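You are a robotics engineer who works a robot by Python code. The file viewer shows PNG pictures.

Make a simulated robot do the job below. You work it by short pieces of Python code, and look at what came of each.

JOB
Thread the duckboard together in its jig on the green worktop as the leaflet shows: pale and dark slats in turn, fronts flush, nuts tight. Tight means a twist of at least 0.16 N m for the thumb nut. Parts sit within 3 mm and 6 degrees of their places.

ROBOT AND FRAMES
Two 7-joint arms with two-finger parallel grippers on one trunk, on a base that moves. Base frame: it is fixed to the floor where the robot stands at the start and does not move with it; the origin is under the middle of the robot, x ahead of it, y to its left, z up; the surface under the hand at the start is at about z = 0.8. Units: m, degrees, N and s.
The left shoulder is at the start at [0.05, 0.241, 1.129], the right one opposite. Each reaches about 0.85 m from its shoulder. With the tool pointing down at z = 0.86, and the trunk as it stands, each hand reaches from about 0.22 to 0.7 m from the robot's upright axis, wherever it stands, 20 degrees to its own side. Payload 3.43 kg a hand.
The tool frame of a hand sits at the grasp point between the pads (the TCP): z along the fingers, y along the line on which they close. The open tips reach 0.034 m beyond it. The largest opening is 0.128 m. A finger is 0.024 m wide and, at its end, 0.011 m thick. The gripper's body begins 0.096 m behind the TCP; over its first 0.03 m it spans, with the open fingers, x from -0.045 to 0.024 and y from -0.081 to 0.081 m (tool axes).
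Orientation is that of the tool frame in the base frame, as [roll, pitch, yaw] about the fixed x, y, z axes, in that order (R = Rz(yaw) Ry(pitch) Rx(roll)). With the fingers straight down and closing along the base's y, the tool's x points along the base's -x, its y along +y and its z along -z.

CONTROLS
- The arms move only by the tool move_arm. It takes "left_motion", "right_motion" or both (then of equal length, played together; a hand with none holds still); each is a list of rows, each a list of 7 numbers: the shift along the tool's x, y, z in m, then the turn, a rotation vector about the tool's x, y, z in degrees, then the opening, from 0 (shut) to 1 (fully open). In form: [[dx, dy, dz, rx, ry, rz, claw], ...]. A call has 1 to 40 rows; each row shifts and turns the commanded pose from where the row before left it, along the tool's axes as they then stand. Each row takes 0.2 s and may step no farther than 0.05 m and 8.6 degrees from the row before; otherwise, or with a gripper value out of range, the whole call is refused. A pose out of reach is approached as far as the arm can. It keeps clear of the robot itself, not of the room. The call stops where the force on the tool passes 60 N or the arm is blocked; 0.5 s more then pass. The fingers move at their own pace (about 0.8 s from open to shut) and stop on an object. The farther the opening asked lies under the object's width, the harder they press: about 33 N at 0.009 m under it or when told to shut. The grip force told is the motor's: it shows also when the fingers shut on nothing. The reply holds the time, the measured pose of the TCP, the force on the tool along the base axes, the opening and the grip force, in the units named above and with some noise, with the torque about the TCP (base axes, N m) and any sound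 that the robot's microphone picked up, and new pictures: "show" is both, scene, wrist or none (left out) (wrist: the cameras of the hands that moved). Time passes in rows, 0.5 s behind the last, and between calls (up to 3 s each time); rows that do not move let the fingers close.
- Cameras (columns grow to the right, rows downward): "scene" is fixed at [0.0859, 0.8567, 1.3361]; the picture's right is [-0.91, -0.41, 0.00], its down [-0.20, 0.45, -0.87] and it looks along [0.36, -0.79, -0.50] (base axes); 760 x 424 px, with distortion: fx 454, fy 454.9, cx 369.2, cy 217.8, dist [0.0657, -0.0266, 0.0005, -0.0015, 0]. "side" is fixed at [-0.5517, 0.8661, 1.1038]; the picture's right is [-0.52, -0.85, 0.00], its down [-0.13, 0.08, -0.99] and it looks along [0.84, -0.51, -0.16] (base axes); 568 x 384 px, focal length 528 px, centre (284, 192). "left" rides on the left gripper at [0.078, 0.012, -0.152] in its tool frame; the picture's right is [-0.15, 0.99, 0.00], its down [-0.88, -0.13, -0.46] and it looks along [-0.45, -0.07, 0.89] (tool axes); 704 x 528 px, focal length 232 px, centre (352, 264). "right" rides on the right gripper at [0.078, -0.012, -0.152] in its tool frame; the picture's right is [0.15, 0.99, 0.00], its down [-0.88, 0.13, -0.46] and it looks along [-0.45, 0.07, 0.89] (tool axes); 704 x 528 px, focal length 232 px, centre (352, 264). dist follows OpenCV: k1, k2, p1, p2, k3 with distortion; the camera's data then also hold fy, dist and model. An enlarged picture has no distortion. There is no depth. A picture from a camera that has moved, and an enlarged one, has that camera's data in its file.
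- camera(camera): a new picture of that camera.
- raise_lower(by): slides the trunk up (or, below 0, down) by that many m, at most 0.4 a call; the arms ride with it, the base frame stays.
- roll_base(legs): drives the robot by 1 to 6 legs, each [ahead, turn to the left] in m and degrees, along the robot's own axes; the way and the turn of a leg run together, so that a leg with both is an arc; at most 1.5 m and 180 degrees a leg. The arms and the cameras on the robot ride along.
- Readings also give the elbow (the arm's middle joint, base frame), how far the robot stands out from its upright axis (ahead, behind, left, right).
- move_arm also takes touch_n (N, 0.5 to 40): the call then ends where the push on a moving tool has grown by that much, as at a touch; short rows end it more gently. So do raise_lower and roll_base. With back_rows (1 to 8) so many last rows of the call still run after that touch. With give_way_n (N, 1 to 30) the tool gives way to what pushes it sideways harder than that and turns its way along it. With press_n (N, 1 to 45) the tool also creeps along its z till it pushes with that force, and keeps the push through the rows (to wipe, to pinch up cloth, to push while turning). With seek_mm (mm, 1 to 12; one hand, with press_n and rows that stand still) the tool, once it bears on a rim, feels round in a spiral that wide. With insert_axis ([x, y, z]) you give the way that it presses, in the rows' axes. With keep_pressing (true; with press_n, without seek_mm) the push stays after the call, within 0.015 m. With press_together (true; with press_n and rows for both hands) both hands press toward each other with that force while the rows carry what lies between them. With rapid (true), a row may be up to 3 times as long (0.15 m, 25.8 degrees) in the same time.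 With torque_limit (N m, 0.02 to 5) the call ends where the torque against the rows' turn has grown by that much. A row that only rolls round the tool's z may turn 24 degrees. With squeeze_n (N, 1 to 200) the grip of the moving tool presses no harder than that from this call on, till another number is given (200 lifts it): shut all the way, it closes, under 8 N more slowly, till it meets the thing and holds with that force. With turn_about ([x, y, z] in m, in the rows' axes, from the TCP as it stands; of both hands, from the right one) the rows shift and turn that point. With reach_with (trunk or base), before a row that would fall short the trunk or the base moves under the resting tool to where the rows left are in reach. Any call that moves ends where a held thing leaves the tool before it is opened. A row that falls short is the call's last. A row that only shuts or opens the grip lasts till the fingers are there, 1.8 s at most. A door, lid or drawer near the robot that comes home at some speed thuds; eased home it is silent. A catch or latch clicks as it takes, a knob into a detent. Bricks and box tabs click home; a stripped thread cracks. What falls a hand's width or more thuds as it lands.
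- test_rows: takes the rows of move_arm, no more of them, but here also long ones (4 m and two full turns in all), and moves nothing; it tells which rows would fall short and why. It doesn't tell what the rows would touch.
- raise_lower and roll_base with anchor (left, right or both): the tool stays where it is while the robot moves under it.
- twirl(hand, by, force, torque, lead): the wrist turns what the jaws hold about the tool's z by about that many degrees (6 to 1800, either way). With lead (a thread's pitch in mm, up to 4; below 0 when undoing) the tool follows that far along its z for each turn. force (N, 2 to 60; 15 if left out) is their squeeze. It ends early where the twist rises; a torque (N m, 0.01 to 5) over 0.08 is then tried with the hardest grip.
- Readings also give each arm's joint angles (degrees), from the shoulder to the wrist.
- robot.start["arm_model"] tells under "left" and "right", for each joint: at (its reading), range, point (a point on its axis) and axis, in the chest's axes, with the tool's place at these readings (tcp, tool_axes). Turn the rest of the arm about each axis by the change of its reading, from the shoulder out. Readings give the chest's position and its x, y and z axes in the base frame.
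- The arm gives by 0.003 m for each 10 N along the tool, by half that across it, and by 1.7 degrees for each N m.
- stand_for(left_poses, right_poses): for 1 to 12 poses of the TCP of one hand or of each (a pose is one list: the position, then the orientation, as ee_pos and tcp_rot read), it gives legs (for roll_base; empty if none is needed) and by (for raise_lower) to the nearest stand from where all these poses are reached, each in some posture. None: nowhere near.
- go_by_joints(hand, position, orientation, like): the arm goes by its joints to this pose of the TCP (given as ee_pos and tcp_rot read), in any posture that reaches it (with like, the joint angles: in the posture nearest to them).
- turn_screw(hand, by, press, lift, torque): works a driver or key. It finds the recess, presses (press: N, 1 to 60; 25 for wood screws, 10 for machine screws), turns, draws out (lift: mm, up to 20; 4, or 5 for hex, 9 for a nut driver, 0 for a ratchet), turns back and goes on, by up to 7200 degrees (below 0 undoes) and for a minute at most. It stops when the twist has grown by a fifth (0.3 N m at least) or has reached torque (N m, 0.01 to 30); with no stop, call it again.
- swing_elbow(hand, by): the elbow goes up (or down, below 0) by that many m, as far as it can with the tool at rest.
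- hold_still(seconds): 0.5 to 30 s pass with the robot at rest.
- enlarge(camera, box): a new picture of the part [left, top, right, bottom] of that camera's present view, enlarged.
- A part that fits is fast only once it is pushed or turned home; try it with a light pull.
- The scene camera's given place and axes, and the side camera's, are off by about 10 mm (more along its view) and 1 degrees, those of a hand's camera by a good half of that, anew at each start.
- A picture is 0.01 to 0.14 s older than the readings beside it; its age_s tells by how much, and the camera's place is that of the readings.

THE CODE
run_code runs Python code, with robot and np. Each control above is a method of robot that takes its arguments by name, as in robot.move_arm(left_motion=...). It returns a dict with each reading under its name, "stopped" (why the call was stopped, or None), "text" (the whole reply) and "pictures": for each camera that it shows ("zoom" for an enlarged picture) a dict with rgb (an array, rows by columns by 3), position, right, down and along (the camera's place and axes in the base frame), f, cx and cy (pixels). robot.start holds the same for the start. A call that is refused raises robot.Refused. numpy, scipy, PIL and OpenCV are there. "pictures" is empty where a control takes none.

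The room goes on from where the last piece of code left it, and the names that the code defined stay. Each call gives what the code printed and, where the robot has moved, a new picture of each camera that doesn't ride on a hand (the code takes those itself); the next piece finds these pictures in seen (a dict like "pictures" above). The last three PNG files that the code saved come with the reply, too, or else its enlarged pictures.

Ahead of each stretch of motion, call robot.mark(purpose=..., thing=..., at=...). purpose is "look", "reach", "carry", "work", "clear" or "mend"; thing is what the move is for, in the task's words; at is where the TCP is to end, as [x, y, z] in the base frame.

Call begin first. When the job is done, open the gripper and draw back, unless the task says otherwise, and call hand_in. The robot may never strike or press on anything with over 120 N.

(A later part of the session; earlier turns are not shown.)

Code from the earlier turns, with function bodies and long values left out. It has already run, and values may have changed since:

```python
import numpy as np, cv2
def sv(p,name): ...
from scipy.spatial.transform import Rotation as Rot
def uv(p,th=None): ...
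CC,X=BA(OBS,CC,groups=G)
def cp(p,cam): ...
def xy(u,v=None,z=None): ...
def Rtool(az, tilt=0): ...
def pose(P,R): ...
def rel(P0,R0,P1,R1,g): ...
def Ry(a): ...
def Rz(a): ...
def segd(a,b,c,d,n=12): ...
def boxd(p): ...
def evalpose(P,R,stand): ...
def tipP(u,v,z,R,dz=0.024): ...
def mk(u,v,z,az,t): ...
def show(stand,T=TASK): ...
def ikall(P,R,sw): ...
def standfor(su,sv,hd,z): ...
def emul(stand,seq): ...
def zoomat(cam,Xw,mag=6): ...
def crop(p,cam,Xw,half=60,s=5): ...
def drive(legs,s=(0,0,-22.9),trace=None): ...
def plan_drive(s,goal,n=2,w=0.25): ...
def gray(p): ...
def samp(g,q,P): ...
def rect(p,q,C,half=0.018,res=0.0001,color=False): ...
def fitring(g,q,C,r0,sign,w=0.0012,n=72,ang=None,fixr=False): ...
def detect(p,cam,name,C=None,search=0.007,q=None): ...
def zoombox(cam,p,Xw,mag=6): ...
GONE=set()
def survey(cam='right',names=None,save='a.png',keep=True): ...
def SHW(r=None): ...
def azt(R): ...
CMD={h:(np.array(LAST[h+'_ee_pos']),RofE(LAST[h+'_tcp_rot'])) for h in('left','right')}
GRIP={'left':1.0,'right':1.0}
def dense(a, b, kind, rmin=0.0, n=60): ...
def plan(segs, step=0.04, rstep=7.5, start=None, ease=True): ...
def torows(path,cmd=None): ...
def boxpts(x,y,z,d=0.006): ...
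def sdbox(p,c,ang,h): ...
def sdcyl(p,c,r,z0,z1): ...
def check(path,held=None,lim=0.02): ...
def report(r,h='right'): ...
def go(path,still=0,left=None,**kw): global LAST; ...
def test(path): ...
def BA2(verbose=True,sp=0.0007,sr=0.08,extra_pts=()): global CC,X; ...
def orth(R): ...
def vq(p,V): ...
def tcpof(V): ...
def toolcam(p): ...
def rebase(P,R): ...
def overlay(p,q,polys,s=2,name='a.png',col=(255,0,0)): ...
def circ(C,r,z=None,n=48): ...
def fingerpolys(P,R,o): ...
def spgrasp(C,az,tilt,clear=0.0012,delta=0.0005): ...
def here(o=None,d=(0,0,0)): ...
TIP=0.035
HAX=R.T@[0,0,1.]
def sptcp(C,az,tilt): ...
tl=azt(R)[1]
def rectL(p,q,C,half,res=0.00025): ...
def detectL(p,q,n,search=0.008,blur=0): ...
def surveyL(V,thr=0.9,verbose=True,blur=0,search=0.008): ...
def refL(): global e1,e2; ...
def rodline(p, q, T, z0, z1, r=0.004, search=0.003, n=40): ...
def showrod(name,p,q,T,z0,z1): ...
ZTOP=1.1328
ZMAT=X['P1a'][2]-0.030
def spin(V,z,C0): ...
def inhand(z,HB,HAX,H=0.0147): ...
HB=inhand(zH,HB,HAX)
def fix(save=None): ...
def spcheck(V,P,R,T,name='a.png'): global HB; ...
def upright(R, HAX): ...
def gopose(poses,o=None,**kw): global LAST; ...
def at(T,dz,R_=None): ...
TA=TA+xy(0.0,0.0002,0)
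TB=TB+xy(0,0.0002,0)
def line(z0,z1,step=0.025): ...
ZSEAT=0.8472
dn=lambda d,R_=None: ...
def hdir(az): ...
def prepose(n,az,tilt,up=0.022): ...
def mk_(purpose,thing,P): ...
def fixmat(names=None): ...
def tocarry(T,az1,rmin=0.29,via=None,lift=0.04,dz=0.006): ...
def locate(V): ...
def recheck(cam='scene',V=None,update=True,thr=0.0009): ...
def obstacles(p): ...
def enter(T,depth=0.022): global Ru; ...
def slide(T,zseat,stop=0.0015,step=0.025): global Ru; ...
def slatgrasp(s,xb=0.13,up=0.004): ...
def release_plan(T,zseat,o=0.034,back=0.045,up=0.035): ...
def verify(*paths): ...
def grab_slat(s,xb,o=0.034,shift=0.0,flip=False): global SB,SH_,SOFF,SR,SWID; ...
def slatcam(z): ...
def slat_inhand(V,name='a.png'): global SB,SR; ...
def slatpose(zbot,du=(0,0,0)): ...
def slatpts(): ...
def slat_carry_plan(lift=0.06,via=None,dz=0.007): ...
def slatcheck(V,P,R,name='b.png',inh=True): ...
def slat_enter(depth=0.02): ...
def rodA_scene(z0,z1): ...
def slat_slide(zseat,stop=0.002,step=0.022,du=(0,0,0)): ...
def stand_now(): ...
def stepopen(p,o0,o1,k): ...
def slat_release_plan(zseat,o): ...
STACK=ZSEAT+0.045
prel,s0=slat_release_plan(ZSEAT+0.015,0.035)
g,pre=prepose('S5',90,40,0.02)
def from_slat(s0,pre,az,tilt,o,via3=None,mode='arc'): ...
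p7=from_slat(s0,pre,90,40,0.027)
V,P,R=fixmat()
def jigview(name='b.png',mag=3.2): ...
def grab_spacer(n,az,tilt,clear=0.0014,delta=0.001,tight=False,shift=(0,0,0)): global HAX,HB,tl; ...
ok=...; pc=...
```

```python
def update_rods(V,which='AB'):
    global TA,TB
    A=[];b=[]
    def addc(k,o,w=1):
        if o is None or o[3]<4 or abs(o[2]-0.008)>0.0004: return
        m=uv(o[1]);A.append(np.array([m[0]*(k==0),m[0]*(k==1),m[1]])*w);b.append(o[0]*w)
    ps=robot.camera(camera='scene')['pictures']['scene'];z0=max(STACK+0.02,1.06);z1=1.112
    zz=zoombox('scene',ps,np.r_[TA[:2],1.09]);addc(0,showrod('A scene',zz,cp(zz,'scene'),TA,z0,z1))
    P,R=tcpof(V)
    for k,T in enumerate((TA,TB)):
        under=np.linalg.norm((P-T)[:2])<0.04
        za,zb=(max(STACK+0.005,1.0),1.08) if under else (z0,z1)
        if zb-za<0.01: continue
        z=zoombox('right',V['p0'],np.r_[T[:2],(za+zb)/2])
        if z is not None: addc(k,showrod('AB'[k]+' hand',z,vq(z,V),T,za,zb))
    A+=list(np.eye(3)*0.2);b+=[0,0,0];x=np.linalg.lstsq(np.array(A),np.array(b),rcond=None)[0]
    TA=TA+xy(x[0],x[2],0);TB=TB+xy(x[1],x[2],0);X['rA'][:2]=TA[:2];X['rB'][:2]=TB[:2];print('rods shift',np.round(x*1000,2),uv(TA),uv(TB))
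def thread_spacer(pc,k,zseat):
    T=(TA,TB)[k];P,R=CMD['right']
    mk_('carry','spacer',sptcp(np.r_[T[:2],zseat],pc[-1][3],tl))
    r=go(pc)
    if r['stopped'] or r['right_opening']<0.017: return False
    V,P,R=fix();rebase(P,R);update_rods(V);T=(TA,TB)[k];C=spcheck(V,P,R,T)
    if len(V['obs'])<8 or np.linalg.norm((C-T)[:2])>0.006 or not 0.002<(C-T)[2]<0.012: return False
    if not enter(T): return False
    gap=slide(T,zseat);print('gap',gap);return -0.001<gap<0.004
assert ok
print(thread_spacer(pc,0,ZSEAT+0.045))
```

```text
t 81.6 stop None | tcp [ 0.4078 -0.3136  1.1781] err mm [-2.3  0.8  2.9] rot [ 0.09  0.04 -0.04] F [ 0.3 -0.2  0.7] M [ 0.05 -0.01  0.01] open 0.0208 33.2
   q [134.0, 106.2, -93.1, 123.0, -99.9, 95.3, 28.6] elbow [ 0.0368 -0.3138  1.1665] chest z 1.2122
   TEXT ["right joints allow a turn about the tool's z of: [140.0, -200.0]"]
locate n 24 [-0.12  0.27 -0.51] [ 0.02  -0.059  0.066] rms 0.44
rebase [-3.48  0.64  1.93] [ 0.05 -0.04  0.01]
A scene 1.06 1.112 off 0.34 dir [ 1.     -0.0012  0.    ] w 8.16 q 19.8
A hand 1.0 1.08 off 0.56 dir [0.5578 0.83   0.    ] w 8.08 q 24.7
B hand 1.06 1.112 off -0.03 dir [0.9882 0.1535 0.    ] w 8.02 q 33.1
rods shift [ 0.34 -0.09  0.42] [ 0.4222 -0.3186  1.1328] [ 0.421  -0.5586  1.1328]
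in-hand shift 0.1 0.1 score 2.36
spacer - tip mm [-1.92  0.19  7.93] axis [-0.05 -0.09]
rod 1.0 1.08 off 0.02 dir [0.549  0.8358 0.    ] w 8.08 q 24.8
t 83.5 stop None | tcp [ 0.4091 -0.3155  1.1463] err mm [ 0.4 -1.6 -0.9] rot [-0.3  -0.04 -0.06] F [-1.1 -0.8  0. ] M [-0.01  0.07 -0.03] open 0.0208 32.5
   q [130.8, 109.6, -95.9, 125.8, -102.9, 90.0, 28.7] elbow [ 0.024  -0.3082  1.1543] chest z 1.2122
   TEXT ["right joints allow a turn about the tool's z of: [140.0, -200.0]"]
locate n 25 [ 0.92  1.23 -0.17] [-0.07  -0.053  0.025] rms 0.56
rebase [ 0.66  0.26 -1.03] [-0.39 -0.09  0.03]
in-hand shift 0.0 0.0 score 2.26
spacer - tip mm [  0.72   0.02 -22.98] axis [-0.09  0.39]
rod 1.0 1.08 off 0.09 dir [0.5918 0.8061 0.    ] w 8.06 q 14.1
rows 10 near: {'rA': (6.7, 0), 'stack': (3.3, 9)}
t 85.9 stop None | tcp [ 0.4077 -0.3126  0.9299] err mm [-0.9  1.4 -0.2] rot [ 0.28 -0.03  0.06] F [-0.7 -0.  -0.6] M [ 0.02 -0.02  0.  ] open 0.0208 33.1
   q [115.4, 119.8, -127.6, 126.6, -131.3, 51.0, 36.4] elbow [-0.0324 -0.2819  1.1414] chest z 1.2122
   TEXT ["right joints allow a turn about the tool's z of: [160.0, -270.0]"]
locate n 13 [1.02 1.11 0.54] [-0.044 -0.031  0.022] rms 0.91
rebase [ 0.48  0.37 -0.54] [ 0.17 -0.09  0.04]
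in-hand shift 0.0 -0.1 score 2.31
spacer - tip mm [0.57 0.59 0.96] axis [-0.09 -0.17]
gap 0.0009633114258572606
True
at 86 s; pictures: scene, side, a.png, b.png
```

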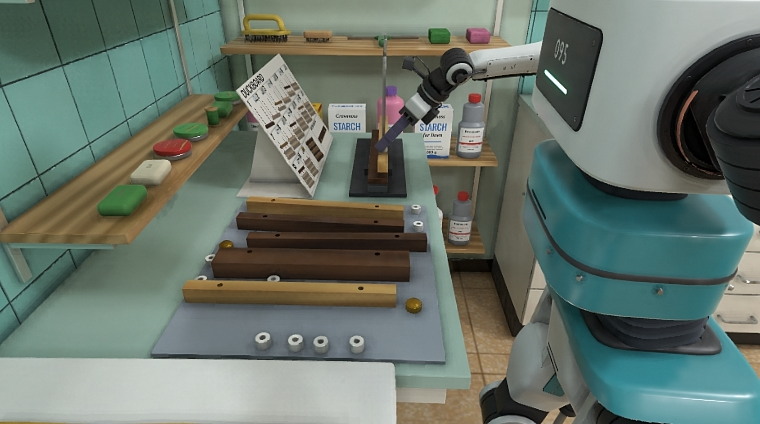

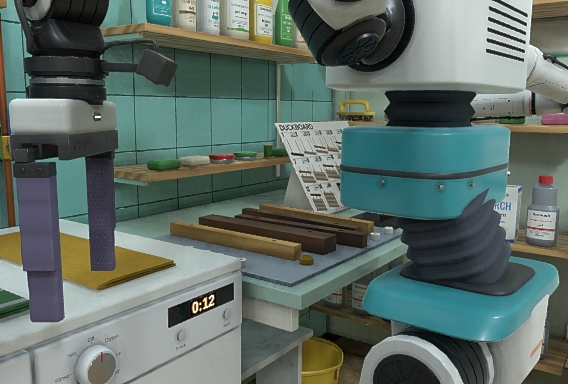

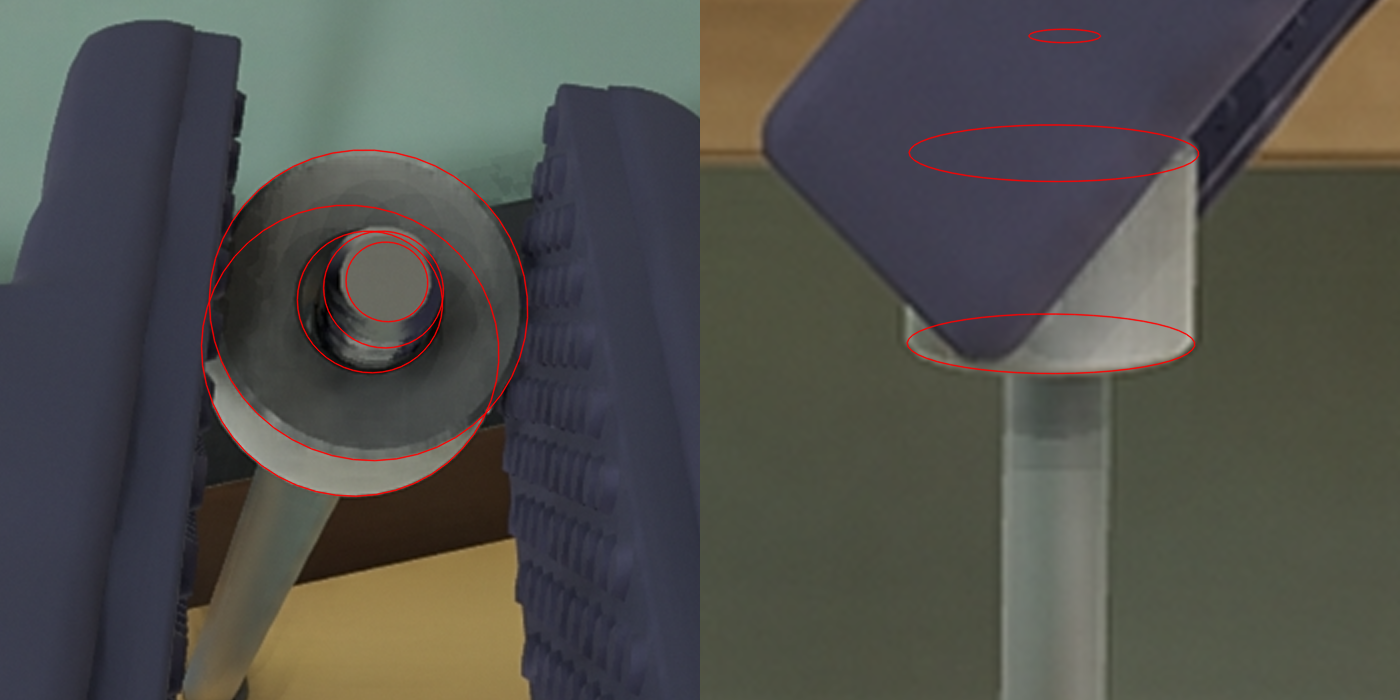

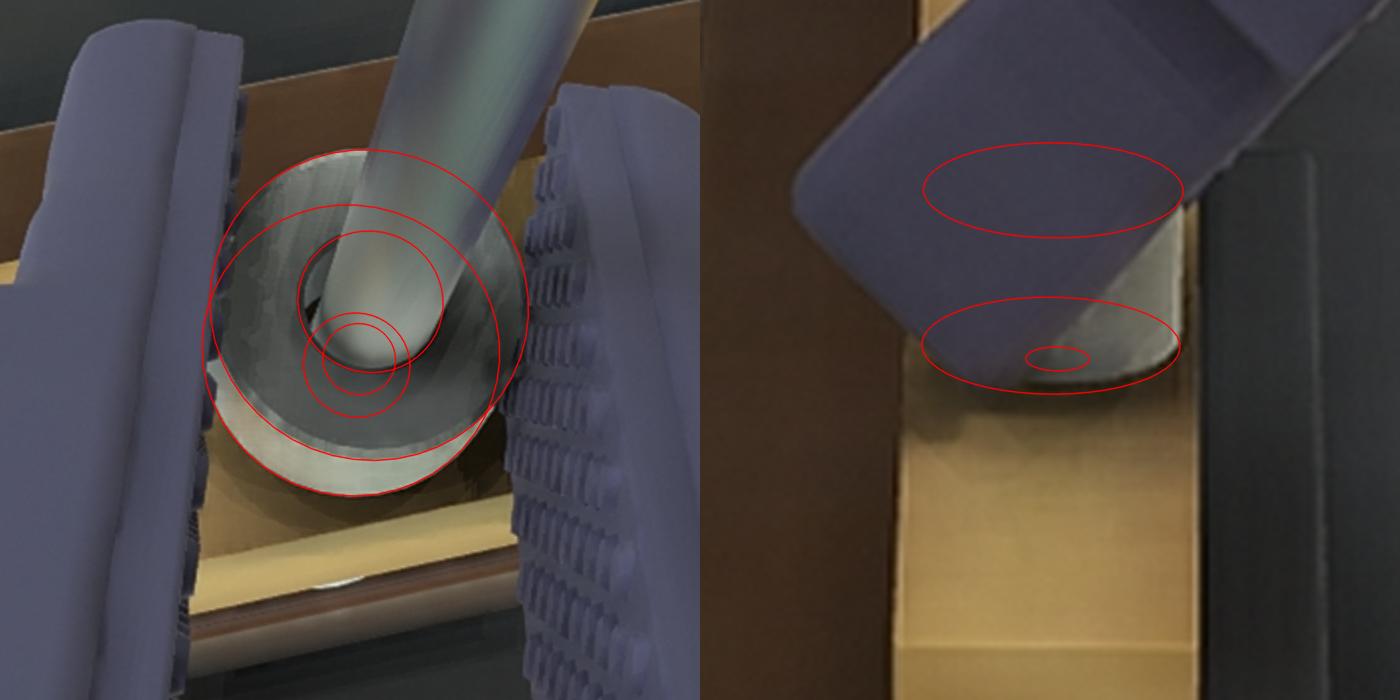

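```python
def from_A(s0,pre,az,tilt,o,rmin=0.28):
    B=s0[0];z=max(B[2]-0.005,0.925);t0=s0[2]
    p=plan([(xy(0.385,-0.19,z-0.3*(z-0.925)),s0[1]+33,t0+(tilt-t0)*0.25,None,'arc',0.27),(pre+[0,0,0.03],az,tilt,None,'arc',rmin),(pre,az,tilt,None,'lin',0,0.6)],start=s0,step=0.042,rstep=7.8)
    return stepopen(p,s0[3],o,len(p)//2)
def leave_reach(prel,s0,p,thing0,thing1,g):
    check(prel);check(p,lim=0.04);assert verify(prel,p)
    mk_('clear',thing0,s0[0]);r=go(prel);assert r['stopped'] is None
    mk_('reach',thing1,g);r=go(p);assert r['stopped'] is None
    V,P,R=fixmat();rebase(P,R);sv(V['p0'],'b.png');return V
prel,s0=release_plan(TA,ZSEAT+0.045,back=0.05,up=0.03)
g,pre=prepose('S6',88,40,0.022);p=from_A(s0,pre,88,40,0.030)
V=leave_reach(prel,s0,p,'spacer','spacer',g)
if grab_spacer('S6',88,40):
    recheck();pc,ok=tocarry(TB+xy(0.002,0,0),-35,lift=0.05)
```

```text
rows 6 near: {'rA': (6.7, 0), 'stack': (2.1, 0)}
rows 18 near: {'rA': (11.9, 1), 'stack': (22.4, 3), 'W': (33.4, 12), 'P2': (31.7, 13), 'S6': (9.1, 17), 'S7': (18.2, 17), 'mat': (23.2, 17), 'washer': (36.4, 17)}
every row is in reach | reach 0.265 0.399
t 88.0 stop None | tcp [ 0.3615 -0.2963  0.9596] err mm [-0.6  0.2  0.7] rot [ 0.03  0.08 -0.07] F [-0.3 -0.9 -0.1] M [ 0.01 -0.04  0.  ] open 0.0336 0.2
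   q [110.9, 130.4, -117.0, 136.4, -125.7, 56.6, 30.0] elbow [-0.0792 -0.251   1.13  ] chest z 1.2096
   TEXT ["right joints allow a turn about the tool's z of: [160.0, -270.0]"]
t 92.1 stop None | tcp [0.4588 0.252  0.8666] err mm [0.6 1.  1.7] rot [-0.08  0.39 -0.38] F [ 0.9  0.1 -0.3] M [-0.   -0.03 -0.03] open 0.0296 0.2
   q [86.0, 26.6, -116.5, 105.9, -88.1, 25.1, -19.3] elbow [ 0.3823 -0.1604  1.1814] chest z 1.211
   TEXT ["right joints allow a turn about the tool's z of: [320.0, -150.0]"]
['S6', 'S7', 'S9', 'P2b']
locate n 4 [ 0.4  -0.12  0.62] [ 0.004 -0.017  0.019] rms 0.19
rebase [1.62 1.41 1.56] [ 0.05  0.3  -0.32]
rows 4 near: {'S6': (4.0, 3), 'S7': (15.9, 2), 'mat': (1.4, 3)}
t 93.8 stop None | tcp [0.4577 0.2493 0.8433] err mm [-0.5 -1.3  0.2] rot [-0.1  -0.07  0.14] F [-0.1  0.3  0.1] M [0.   0.   0.01] open 0.0202 32.8
   q [83.0, 26.2, -117.4, 103.6, -89.2, 23.4, -21.8] elbow [ 0.3804 -0.1571  1.1671] chest z 1.211
   TEXT ["right joints allow a turn about the tool's z of: [330.0, -150.0]"]
['S7', 'S8', 'S9', 'P2b']
locate n 4 [-0.94  1.06  0.39] [-0.    -0.024  0.046] rms 0.23
rebase [ 1.29 -0.88 -0.48] [ 0.04 -0.12  0.22]
moved by [0.99 0.47 0.  ] ok 0.8055555555555556 corner over mat 0.9
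in-hand shift 0.3 0.0 score 2.25
HB [-0.0111 -0.0004  0.037 ]
{'S1': [-0.1, -0.0], 'S2': [0.1, 0.1], 'S7': [0.0, 0.1], 'S8': [0.0, -0.0], 'S9': [0.0, 0.1], 'S10': [0.1, -0.1], 'P1b': [0.1, -0.0], 'D1b': [0.0, -0.1], 'D2b': [0.1, -0.1], 'Wb': [0.0, 0.0], 'P2a': [-0.1, 0.1], 'P2b': [-0.0, 0.0]}
rows 27 near: {'rB': (9.3, 26)}
every row is in reach
reach 0.28 0.504
at 94 s; pictures: scene, side, b.png, a.png
```

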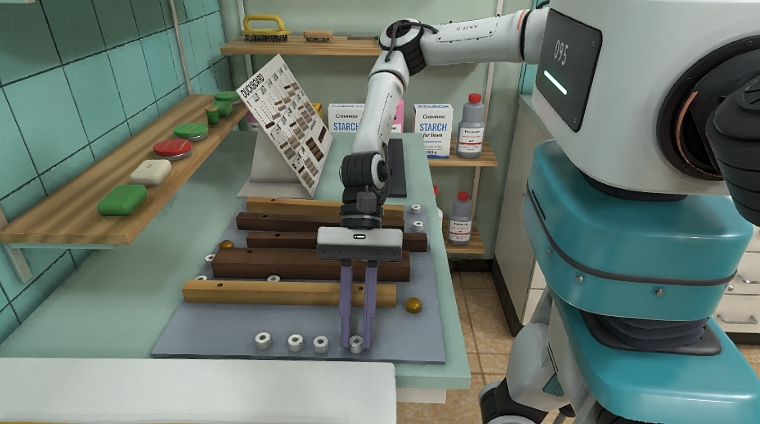

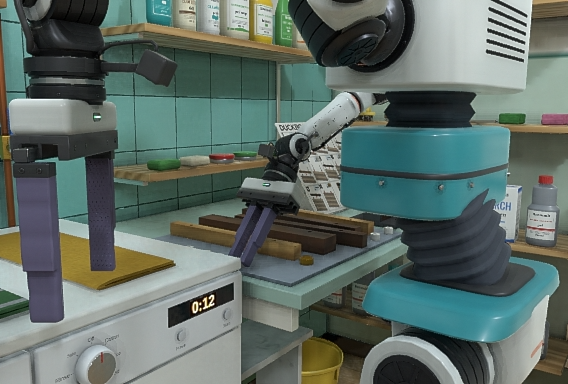

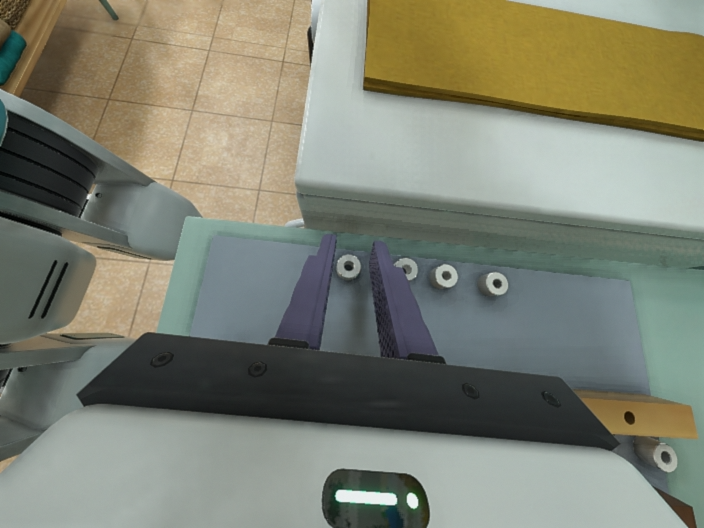

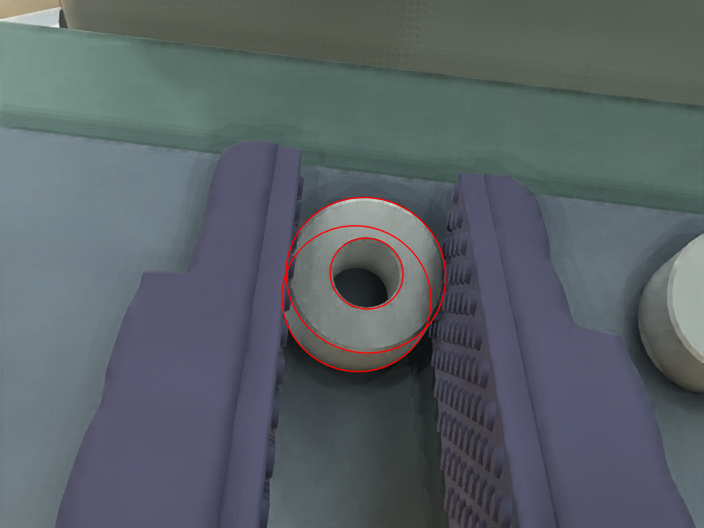

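```python
assert ok
print(thread_spacer(pc,1,ZSEAT+0.045))
```

```text
t 99.7 stop None | tcp [ 0.4067 -0.5512  1.1741] err mm [-3.6 -1.1 -0.1] rot [ 0.09 -0.01 -0.14] F [ 0.5 -0.8  0.4] M [ 0.03 -0.03 -0.01] open 0.0204 32.8
   q [130.2, 97.6, -93.8, 76.9, -108.9, 83.8, 5.0] elbow [ 0.0732 -0.3214  1.1965] chest z 1.209
   TEXT ["right joints allow a turn about the tool's z of: [160.0, -170.0]"]
locate n 19 [0.76 0.91 0.62] [ 0.011 -0.102  0.001] rms 0.69
rebase [-4.14 -0.84  0.93] [ 0.05 -0.08 -0.15]
A scene 1.06 1.112 off 0.03 dir [ 1.     -0.0009  0.    ] w 8.18 q 24.7
A hand 1.06 1.112 off 3.58 dir [-0.9841  0.1777  0.    ] w 8.08 q 1.9
B hand 1.0 1.08 off -0.33 dir [0.7262 0.6875 0.    ] w 8.06 q 10.2
rods shift [ 0.03 -0.23 -0.22] [ 0.4222 -0.3188  1.1328] [ 0.4208 -0.5588  1.1328]
in-hand shift -0.4 0.0 score 2.36
spacer - tip mm [-1.55 -0.85  6.94] axis [-0.15 -0.15]
rod 1.0 1.08 off -0.02 dir [0.7304 0.683  0.    ] w 8.04 q 9.5
t 101.6 stop None | tcp [ 0.4079 -0.5494  1.1464] err mm [0.2 0.5 0.2] rot [-0.25  0.11 -0.07] F [-1.7 -0.5  0.3] M [-0.04  0.02 -0.02] open 0.0204 33.0
   q [127.4, 100.5, -96.2, 80.0, -108.3, 78.9, 6.7] elbow [ 0.0601 -0.3218  1.1833] chest z 1.2092
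   TEXT ["right joints allow a turn about the tool's z of: [160.0, -180.0]"]
locate n 18 [ 0.35  1.15 -0.99] [ 0.067 -0.097  0.014] rms 0.72
rebase [ 0.84  0.4  -0.84] [-0.32 -0.02 -0.02]
in-hand shift 0.0 0.0 score 2.17
spacer - tip mm [  0.85   0.2  -22.79] axis [-0.02  0.32]
rod 1.0 1.08 off 0.21 dir [0.7801 0.6257 0.    ] w 7.98 q 7.5
rows 10 near: {'rB': (6.7, 0), 'stack': (2.4, 9)}
t 104.0 stop None | tcp [ 0.4084 -0.5483  0.9288] err mm [ 0.7  1.6 -0.3] rot [ 0.12  0.09 -0.09] F [-0.9 -0.5 -1.4] M [-0.03  0.04  0.02] open 0.0204 33.5
   q [111.9, 105.2, -122.9, 80.8, -102.9, 38.5, 14.0] elbow [ 0.0318 -0.316   1.1767] chest z 1.2092
   TEXT ["right joints allow a turn about the tool's z of: [160.0, -180.0]"]
locate n 6 [ 1.74  0.45 -0.2 ] [ 0.038 -0.047 -0.134] rms 0.98
rebase [ 0.5   0.77 -0.54] [ 0.13  0.06 -0.03]
in-hand shift 0.0 0.0 score 2.19
spacer - tip mm [0.46 0.84 0.93] axis [ 0.06 -0.13]
gap 0.0009281438823693922
True
at 104 s; pictures: scene, side, a.png, b.png
```

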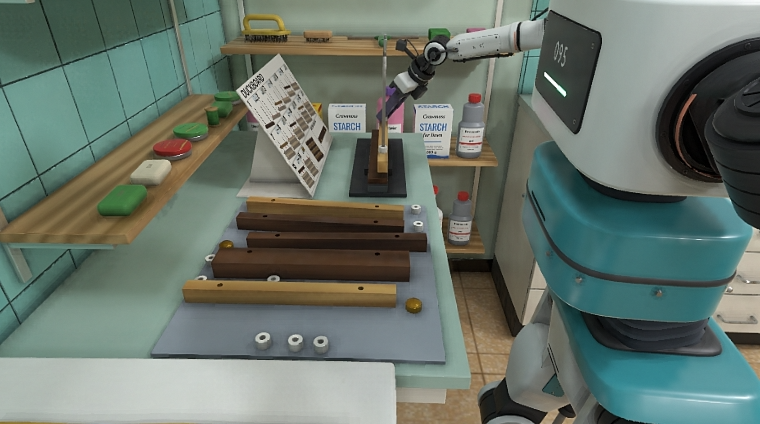

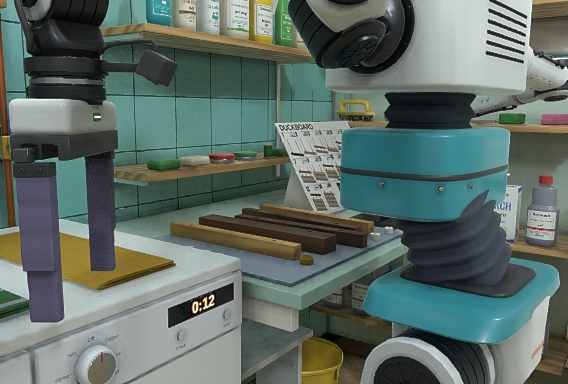

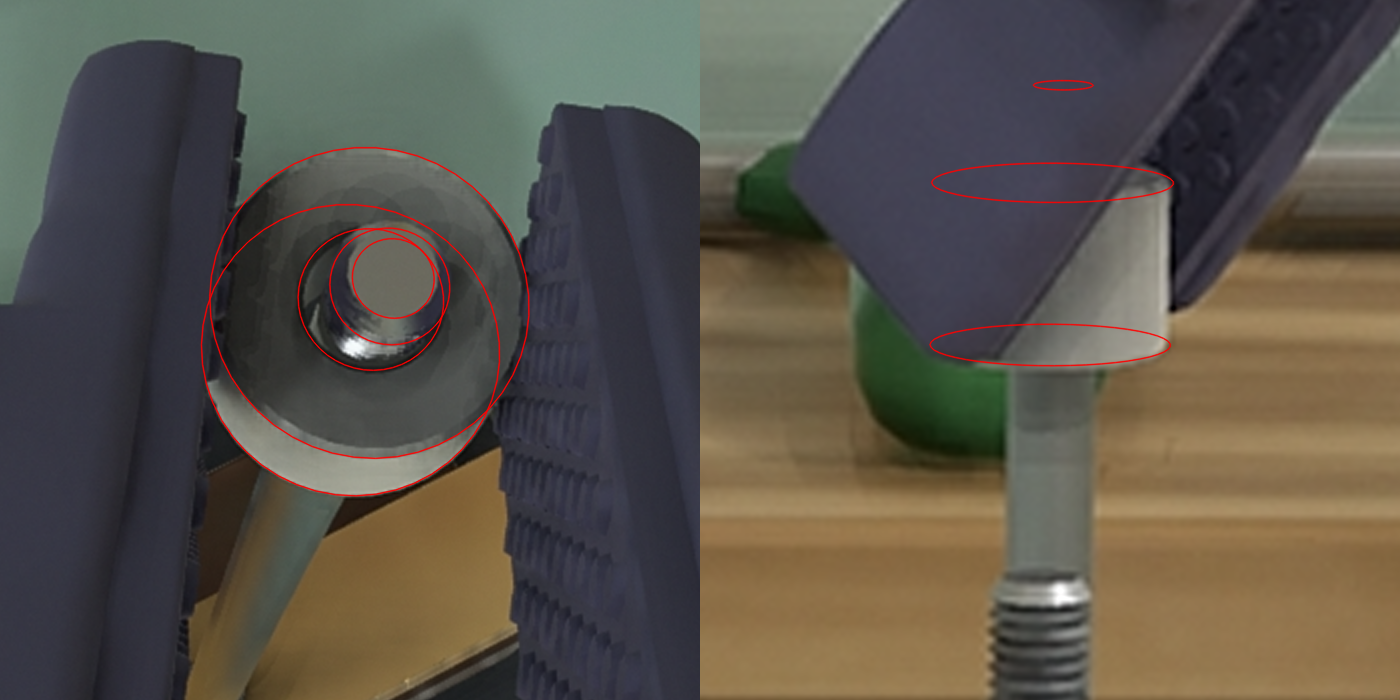

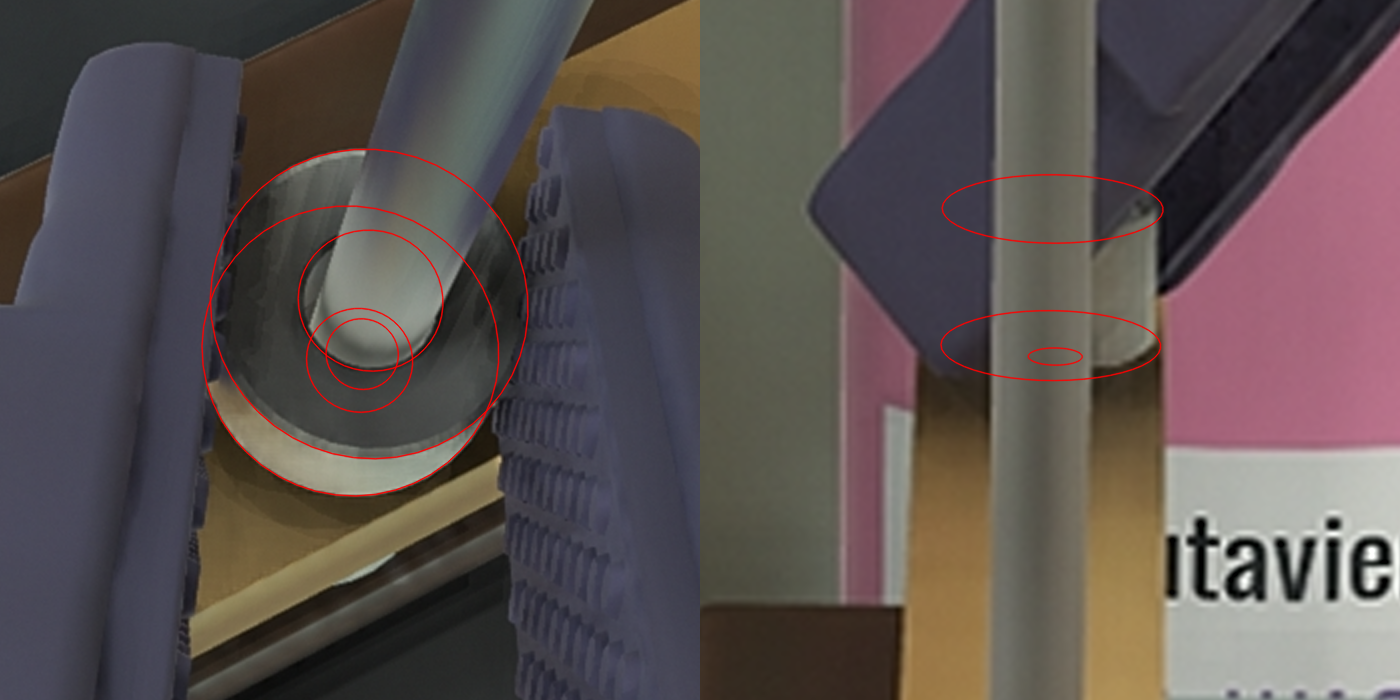

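```python
def from_B(s0,pre,az,o,tilt=0):
    z=s0[0][2];t0=s0[2]
    p=plan([(xy(0.348,-0.34,z-0.002),-24,min(t0,34),None,'lin'),(xy(0.385,-0.185,max(z-0.03,0.925)),-14,min(t0,22),None,'lin'),(pre+[0,0,0.03],az,tilt,None,'lin'),(pre,az,tilt,None,'lin',0,0.6)],start=s0,step=0.042)
    return stepopen(p,s0[3],o,len(p)//2)
prel,s0=release_plan(TB,ZSEAT+0.045,back=0.05,up=0.03)
g,azs=slatgrasp('D2',0.128);pre=g+[0,0,0.036];p=from_B(s0,pre,azs,0.038)
check(p,lim=0.04);check(np.array([np.r_[pre,azs,0,0.038],np.r_[g,azs,0,0.038]]));print(verify(prel,p))
```

```text
rows 16 near: {'stack': (22.4, 7), 'rA': (28.6, 5), 'D1': (19.7, 15), 'D2': (11.9, 15), 'W': (25.5, 15), 'mat': (40.0, 15)}
rows 2 near: {'D1': (17.0, 1), 'D2': (6.5, 1), 'mat': (4.0, 1)}
every row is in reach | reach 0.252 0.49
True
at 104 s; pictures: scene, side
```

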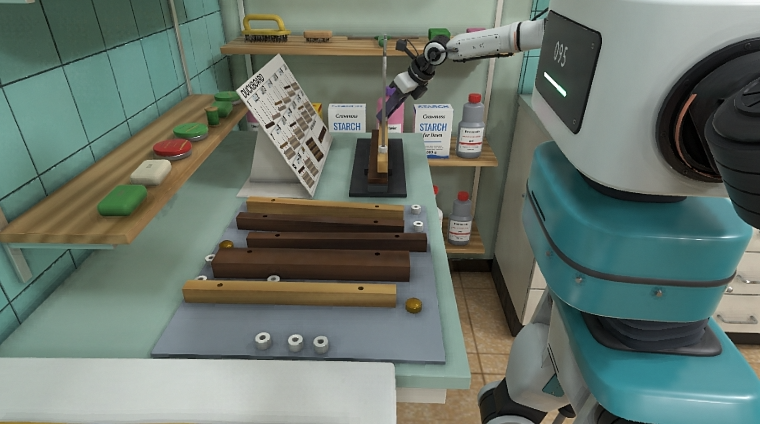

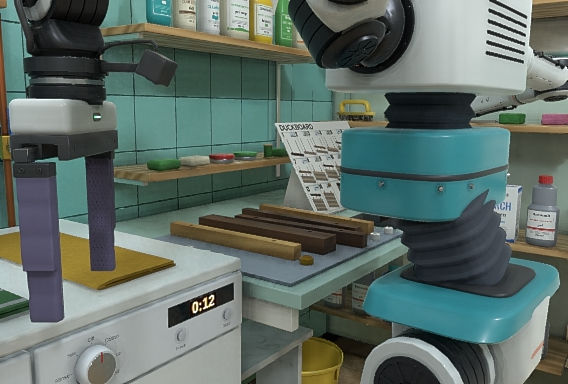

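```python
V=leave_reach(prel,s0,p,'spacer','dark slat',g)
grab_slat('D2',0.128,o=0.038);recheck()
pc,ok=slat_carry_plan(via=[(xy(0.47,-0.12,slatpose(ZTOP+0.023)[0][2]),-42,0,None,'lin')])
```

```text
rows 6 near: {'rB': (6.4, 0), 'stack': (1.2, 0)}
rows 16 near: {'stack': (22.4, 7), 'rA': (28.6, 5), 'D1': (19.7, 15), 'D2': (11.9, 15), 'W': (25.5, 15), 'mat': (40.0, 15)}
every row is in reach | reach 0.252 0.49
t 106.1 stop None | tcp [ 0.3661 -0.52    0.9588] err mm [-1.3  0.3  0.8] rot [-0.05  0.06 -0.06] F [ 0.2 -1.3  0.4] M [ 0.03 -0.02 -0.03] open 0.0343 0.0
   q [111.1, 116.5, -113.2, 94.3, -109.3, 47.7, 15.2] elbow [-0.0225 -0.2922  1.1591] chest z 1.2112
   TEXT ["right joints allow a turn about the tool's z of: [180.0, -190.0]"]
t 109.6 stop None | tcp [ 0.503  -0.0027  0.8813] err mm [-1.5  2.  -0.8] rot [-0.2  -0.   -0.22] F [ 0.1 -0.   0.7] M [-0.02  0.01 -0.01] open 0.0381 0.0
   q [97.1, 42.0, -116.3, 104.6, -90.3, 68.0, 56.7] elbow [ 0.3345 -0.2273  1.2306] chest z 1.2091
   TEXT ["right joints allow a turn about the tool's z of: [110.0, -220.0]"]
['S7', 'S8', 'P1a', 'P1b', 'D2a', 'D2b', 'P2a']
locate n 7 [-0.07  0.33  0.45] [ 0.014  0.014 -0.012] rms 1.09
rebase [-0.96  1.57  0.08] [-0.16 -0.11 -0.07]
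t 111.5 stop None | tcp [ 0.5027 -0.0054  0.8467] err mm [-1.7 -0.6  0.6] rot [ 0.3  -0.09  0.28] F [-0.2 -0.5  0.7] M [-0.02 -0.01  0.02] open 0.0247 33.0
   q [92.8, 41.2, -117.4, 102.2, -93.3, 64.3, 55.9] elbow [ 0.3396 -0.2211  1.2123] chest z 1.2091
   TEXT ["right joints allow a turn about the tool's z of: [110.0, -220.0]"]
['P1a', 'Wa', 'P2a']
locate n 3 [0.6  1.2  0.55] [ 0.13  -0.029 -0.067] rms 0.4
rebase [-0.47 -0.63  0.63] [ 0.36 -0.19  0.35]
hole b moved [ 0.11 -0.06  0.  ] 0.9305555555555556 0.004854219259631424
hole in hand shift [-0.  0.  0.] r 4.86 ok 0.9583333333333334
L edge y -0.05 yaw 0.05 inl 1.0
R edge y -0.03 yaw 0.047 inl 1.0
SB [0.1286 0.0003 0.01  ] tilt/yaw in hand [-0.36 -0.2   0.3 ]
{'S1': [-0.0, 0.0], 'S2': [0.1, 0.1], 'S7': [0.0, 0.1], 'S8': [0.1, -0.0], 'S9': [0.0, 0.1], 'S10': [0.1, -0.1], 'P1a': [-0.0, 0.0], 'P1b': [0.0, 0.0], 'D1a': [-0.0, -0.0], 'D1b': [0.0, 0.0], 'Wa': [-0.1, 0.2], 'Wb': [0.0, 0.0], 'P2a': [-0.1, 0.0], 'P2b': [-0.0, 0.0]}
rows 20 near: {'N2': (29.5, 0), 'D1': (24.2, 0), 'W': (33.6, 0), 'mat': (19.2, 0), 'rA': (7.1, 19), 'rB': (7.2, 19)}
every row is in reach | reach 0.386 0.561
at 112 s; pictures: scene, side, b.png, a.png
```

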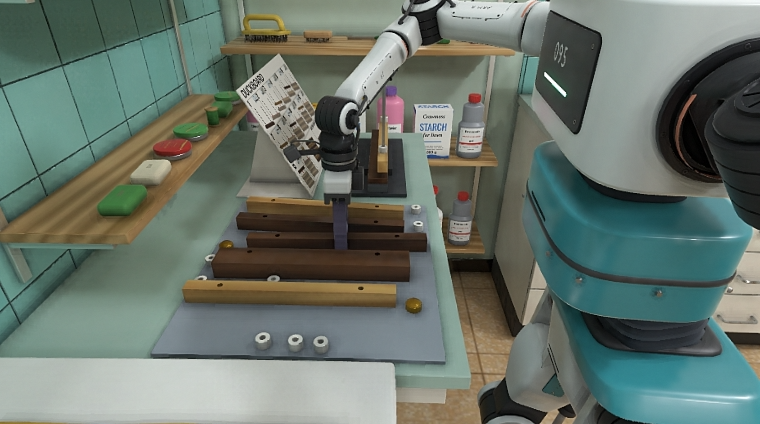

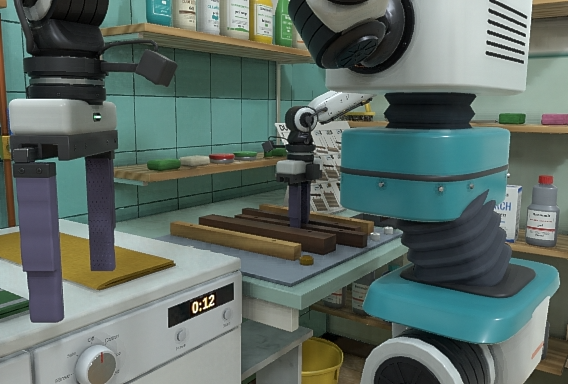

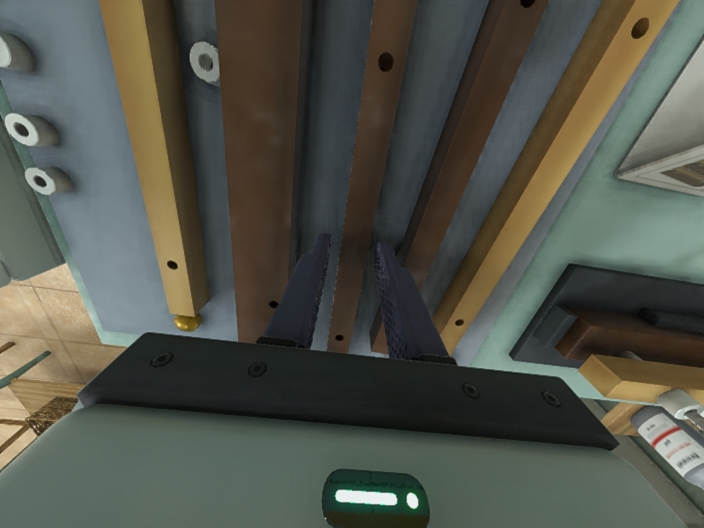

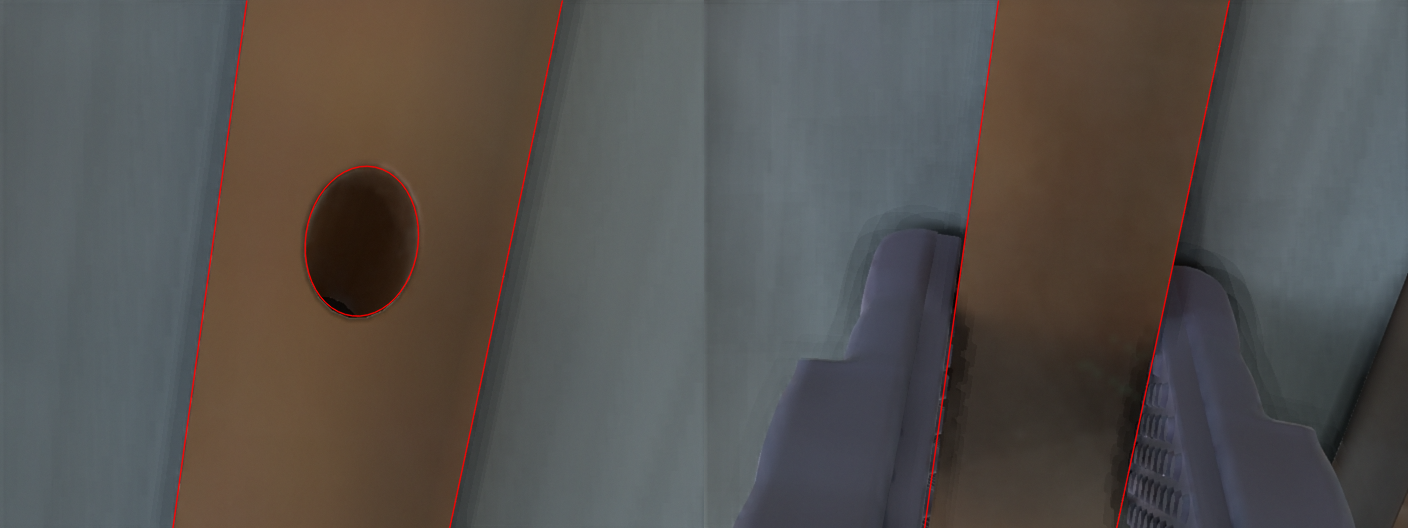

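```python
def thread_slat(pc,thing,zseat):
    global TA,SR
    mk_('carry',thing,slatpose(zseat)[0])
    r=go(pc,still=1)
    if r['stopped']: return False
    # once lifted, the slat's sides lie flat on the pads
    e=Rot.from_matrix(SR@np.diag([1,-1,-1])).as_euler('xyz',degrees=True);SR=Rot.from_euler('xyz',[0,e[1],e[2]],degrees=True).as_matrix()@np.diag([1,-1,-1])
    V,P,R=fix();rebase(P,R)
    o=rodA_scene(max(STACK+0.03,1.07),1.11)
    if o and o[3]>4 and abs(o[0])<0.0012: TA=TA+o[1]*o[0]*0.8
    a,b=slatcheck(V,P,R)
    if len(V['obs'])<8 or max(np.linalg.norm((a-TA)[:2]),np.linalg.norm((b-TB)[:2]))>0.006 or not 0.002<min(a[2],b[2])-ZTOP<0.012: return False
    if not slat_enter(): return False
    gap=slat_slide(zseat);return -0.001<gap<0.004
assert ok
print(thread_slat(pc,'dark slat',ZSEAT+0.060))
```

```text
t 115.9 stop None | tcp [ 0.4206 -0.4291  1.1807] err mm [-0.5  1.1  1.3] rot [ 0.1   0.4  -0.16] F [-0.6  0.2 -1.2] M [ 0.02  0.01 -0.03] open 0.0243 33.0
   q [141.9, 69.5, -123.8, 55.6, -85.6, 112.5, 67.8] elbow [ 0.174  -0.306   1.3038] chest z 1.211
   TEXT ["right joints allow a turn about the tool's z of: [100.0, -240.0]"]
locate n 17 [0.76 0.16 0.28] [-0.1   -0.151 -0.037] rms 0.6
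rebase [0.14 0.95 1.53] [ 0.09  0.28 -0.06]
A scene 1.07 1.11 off 0.04 dir [ 1.     -0.0009  0.    ] w 8.16 q 26.0
hole in hand shift [-0.16 -0.24  0.  ] r 4.93 ok 0.8333333333333334
L edge y 1.27 yaw 0.187 inl 0.7
R edge y 0.04 yaw 0.006 inl 0.97
SB [0.1284 0.0005 0.01  ] tilt/yaw in hand [ 0.   -0.2   0.16]
hole a - tip A [-0.86  1.17  8.69] hole b - tip B [-0.49  1.17  8.34] roll 0.28
t 117.8 stop None | tcp [ 0.4217 -0.4313  1.152 ] err mm [-0.  -0.9 -0.4] rot [-0.2  -0.    0.09] F [-0.6  0.2 -1.2] M [0.05 0.01 0.07] open 0.0243 32.9
   q [140.2, 72.8, -123.8, 59.8, -86.2, 109.5, 69.4] elbow [ 0.1668 -0.3132  1.2867] chest z 1.211
   TEXT ["right joints allow a turn about the tool's z of: [100.0, -240.0]"]
locate n 17 [1.91 0.49 0.19] [-0.01  -0.142  0.074] rms 0.63
rebase [ 0.02 -0.56 -0.18] [-0.16  0.01  0.14]
hole in hand shift [-0.02  0.11  0.  ] r 4.96 ok 0.8888888888888888
L edge y 0.75 yaw -0.027 inl 0.78
R edge y 0.38 yaw -0.09 inl 0.97
SB [0.1284 0.0004 0.01  ] tilt/yaw in hand [ 0.  -0.2  0.2]
hole a - tip A [  0.01  -0.66 -20.5 ] hole b - tip B [  0.44  -0.66 -19.82] roll 0.01
rows 11 near: {'rB': (18.6, 8)}
every row is in reach | reach 0.518 0.544
t 120.4 stop None | tcp [ 0.4203 -0.4291  0.9469] err mm [-1.3  1.3 -1.9] rot [-0.2  -0.   -0.05] F [ 0.7  0.8 -1.8] M [ 0.    0.   -0.01] open 0.0243 32.8
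   q [117.7, 82.4, -127.8, 71.4, -83.7, 81.4, 73.5] elbow [ 0.1414 -0.3209  1.2304] chest z 1.211
   TEXT ["right joints allow a turn about the tool's z of: [100.0, -240.0]"]
locate n 7 [ 0.67 -1.1  -0.5 ] [ 0.034 -0.085  0.007] rms 0.72
rebase [ 0.3   0.63 -0.58] [-0.12  0.08  0.06]
hole in hand shift [0.28 0.13 0.  ] r 5.1 ok 0.5138888888888888
L edge y 0.93 yaw 0.073 inl 0.79
R edge y 0.39 yaw -0.009 inl 0.92
SB [0.1287 0.0003 0.01  ] tilt/yaw in hand [ 0.   -0.2   0.14]
hole a - tip A [   0.01    0.26 -224.41] hole b - tip B [   0.51    0.26 -223.91] roll 0.08
gaps 1.1901725165138766 1.6932072116406793
True
at 120 s; pictures: scene, side, a.png, b.png, c.png
```

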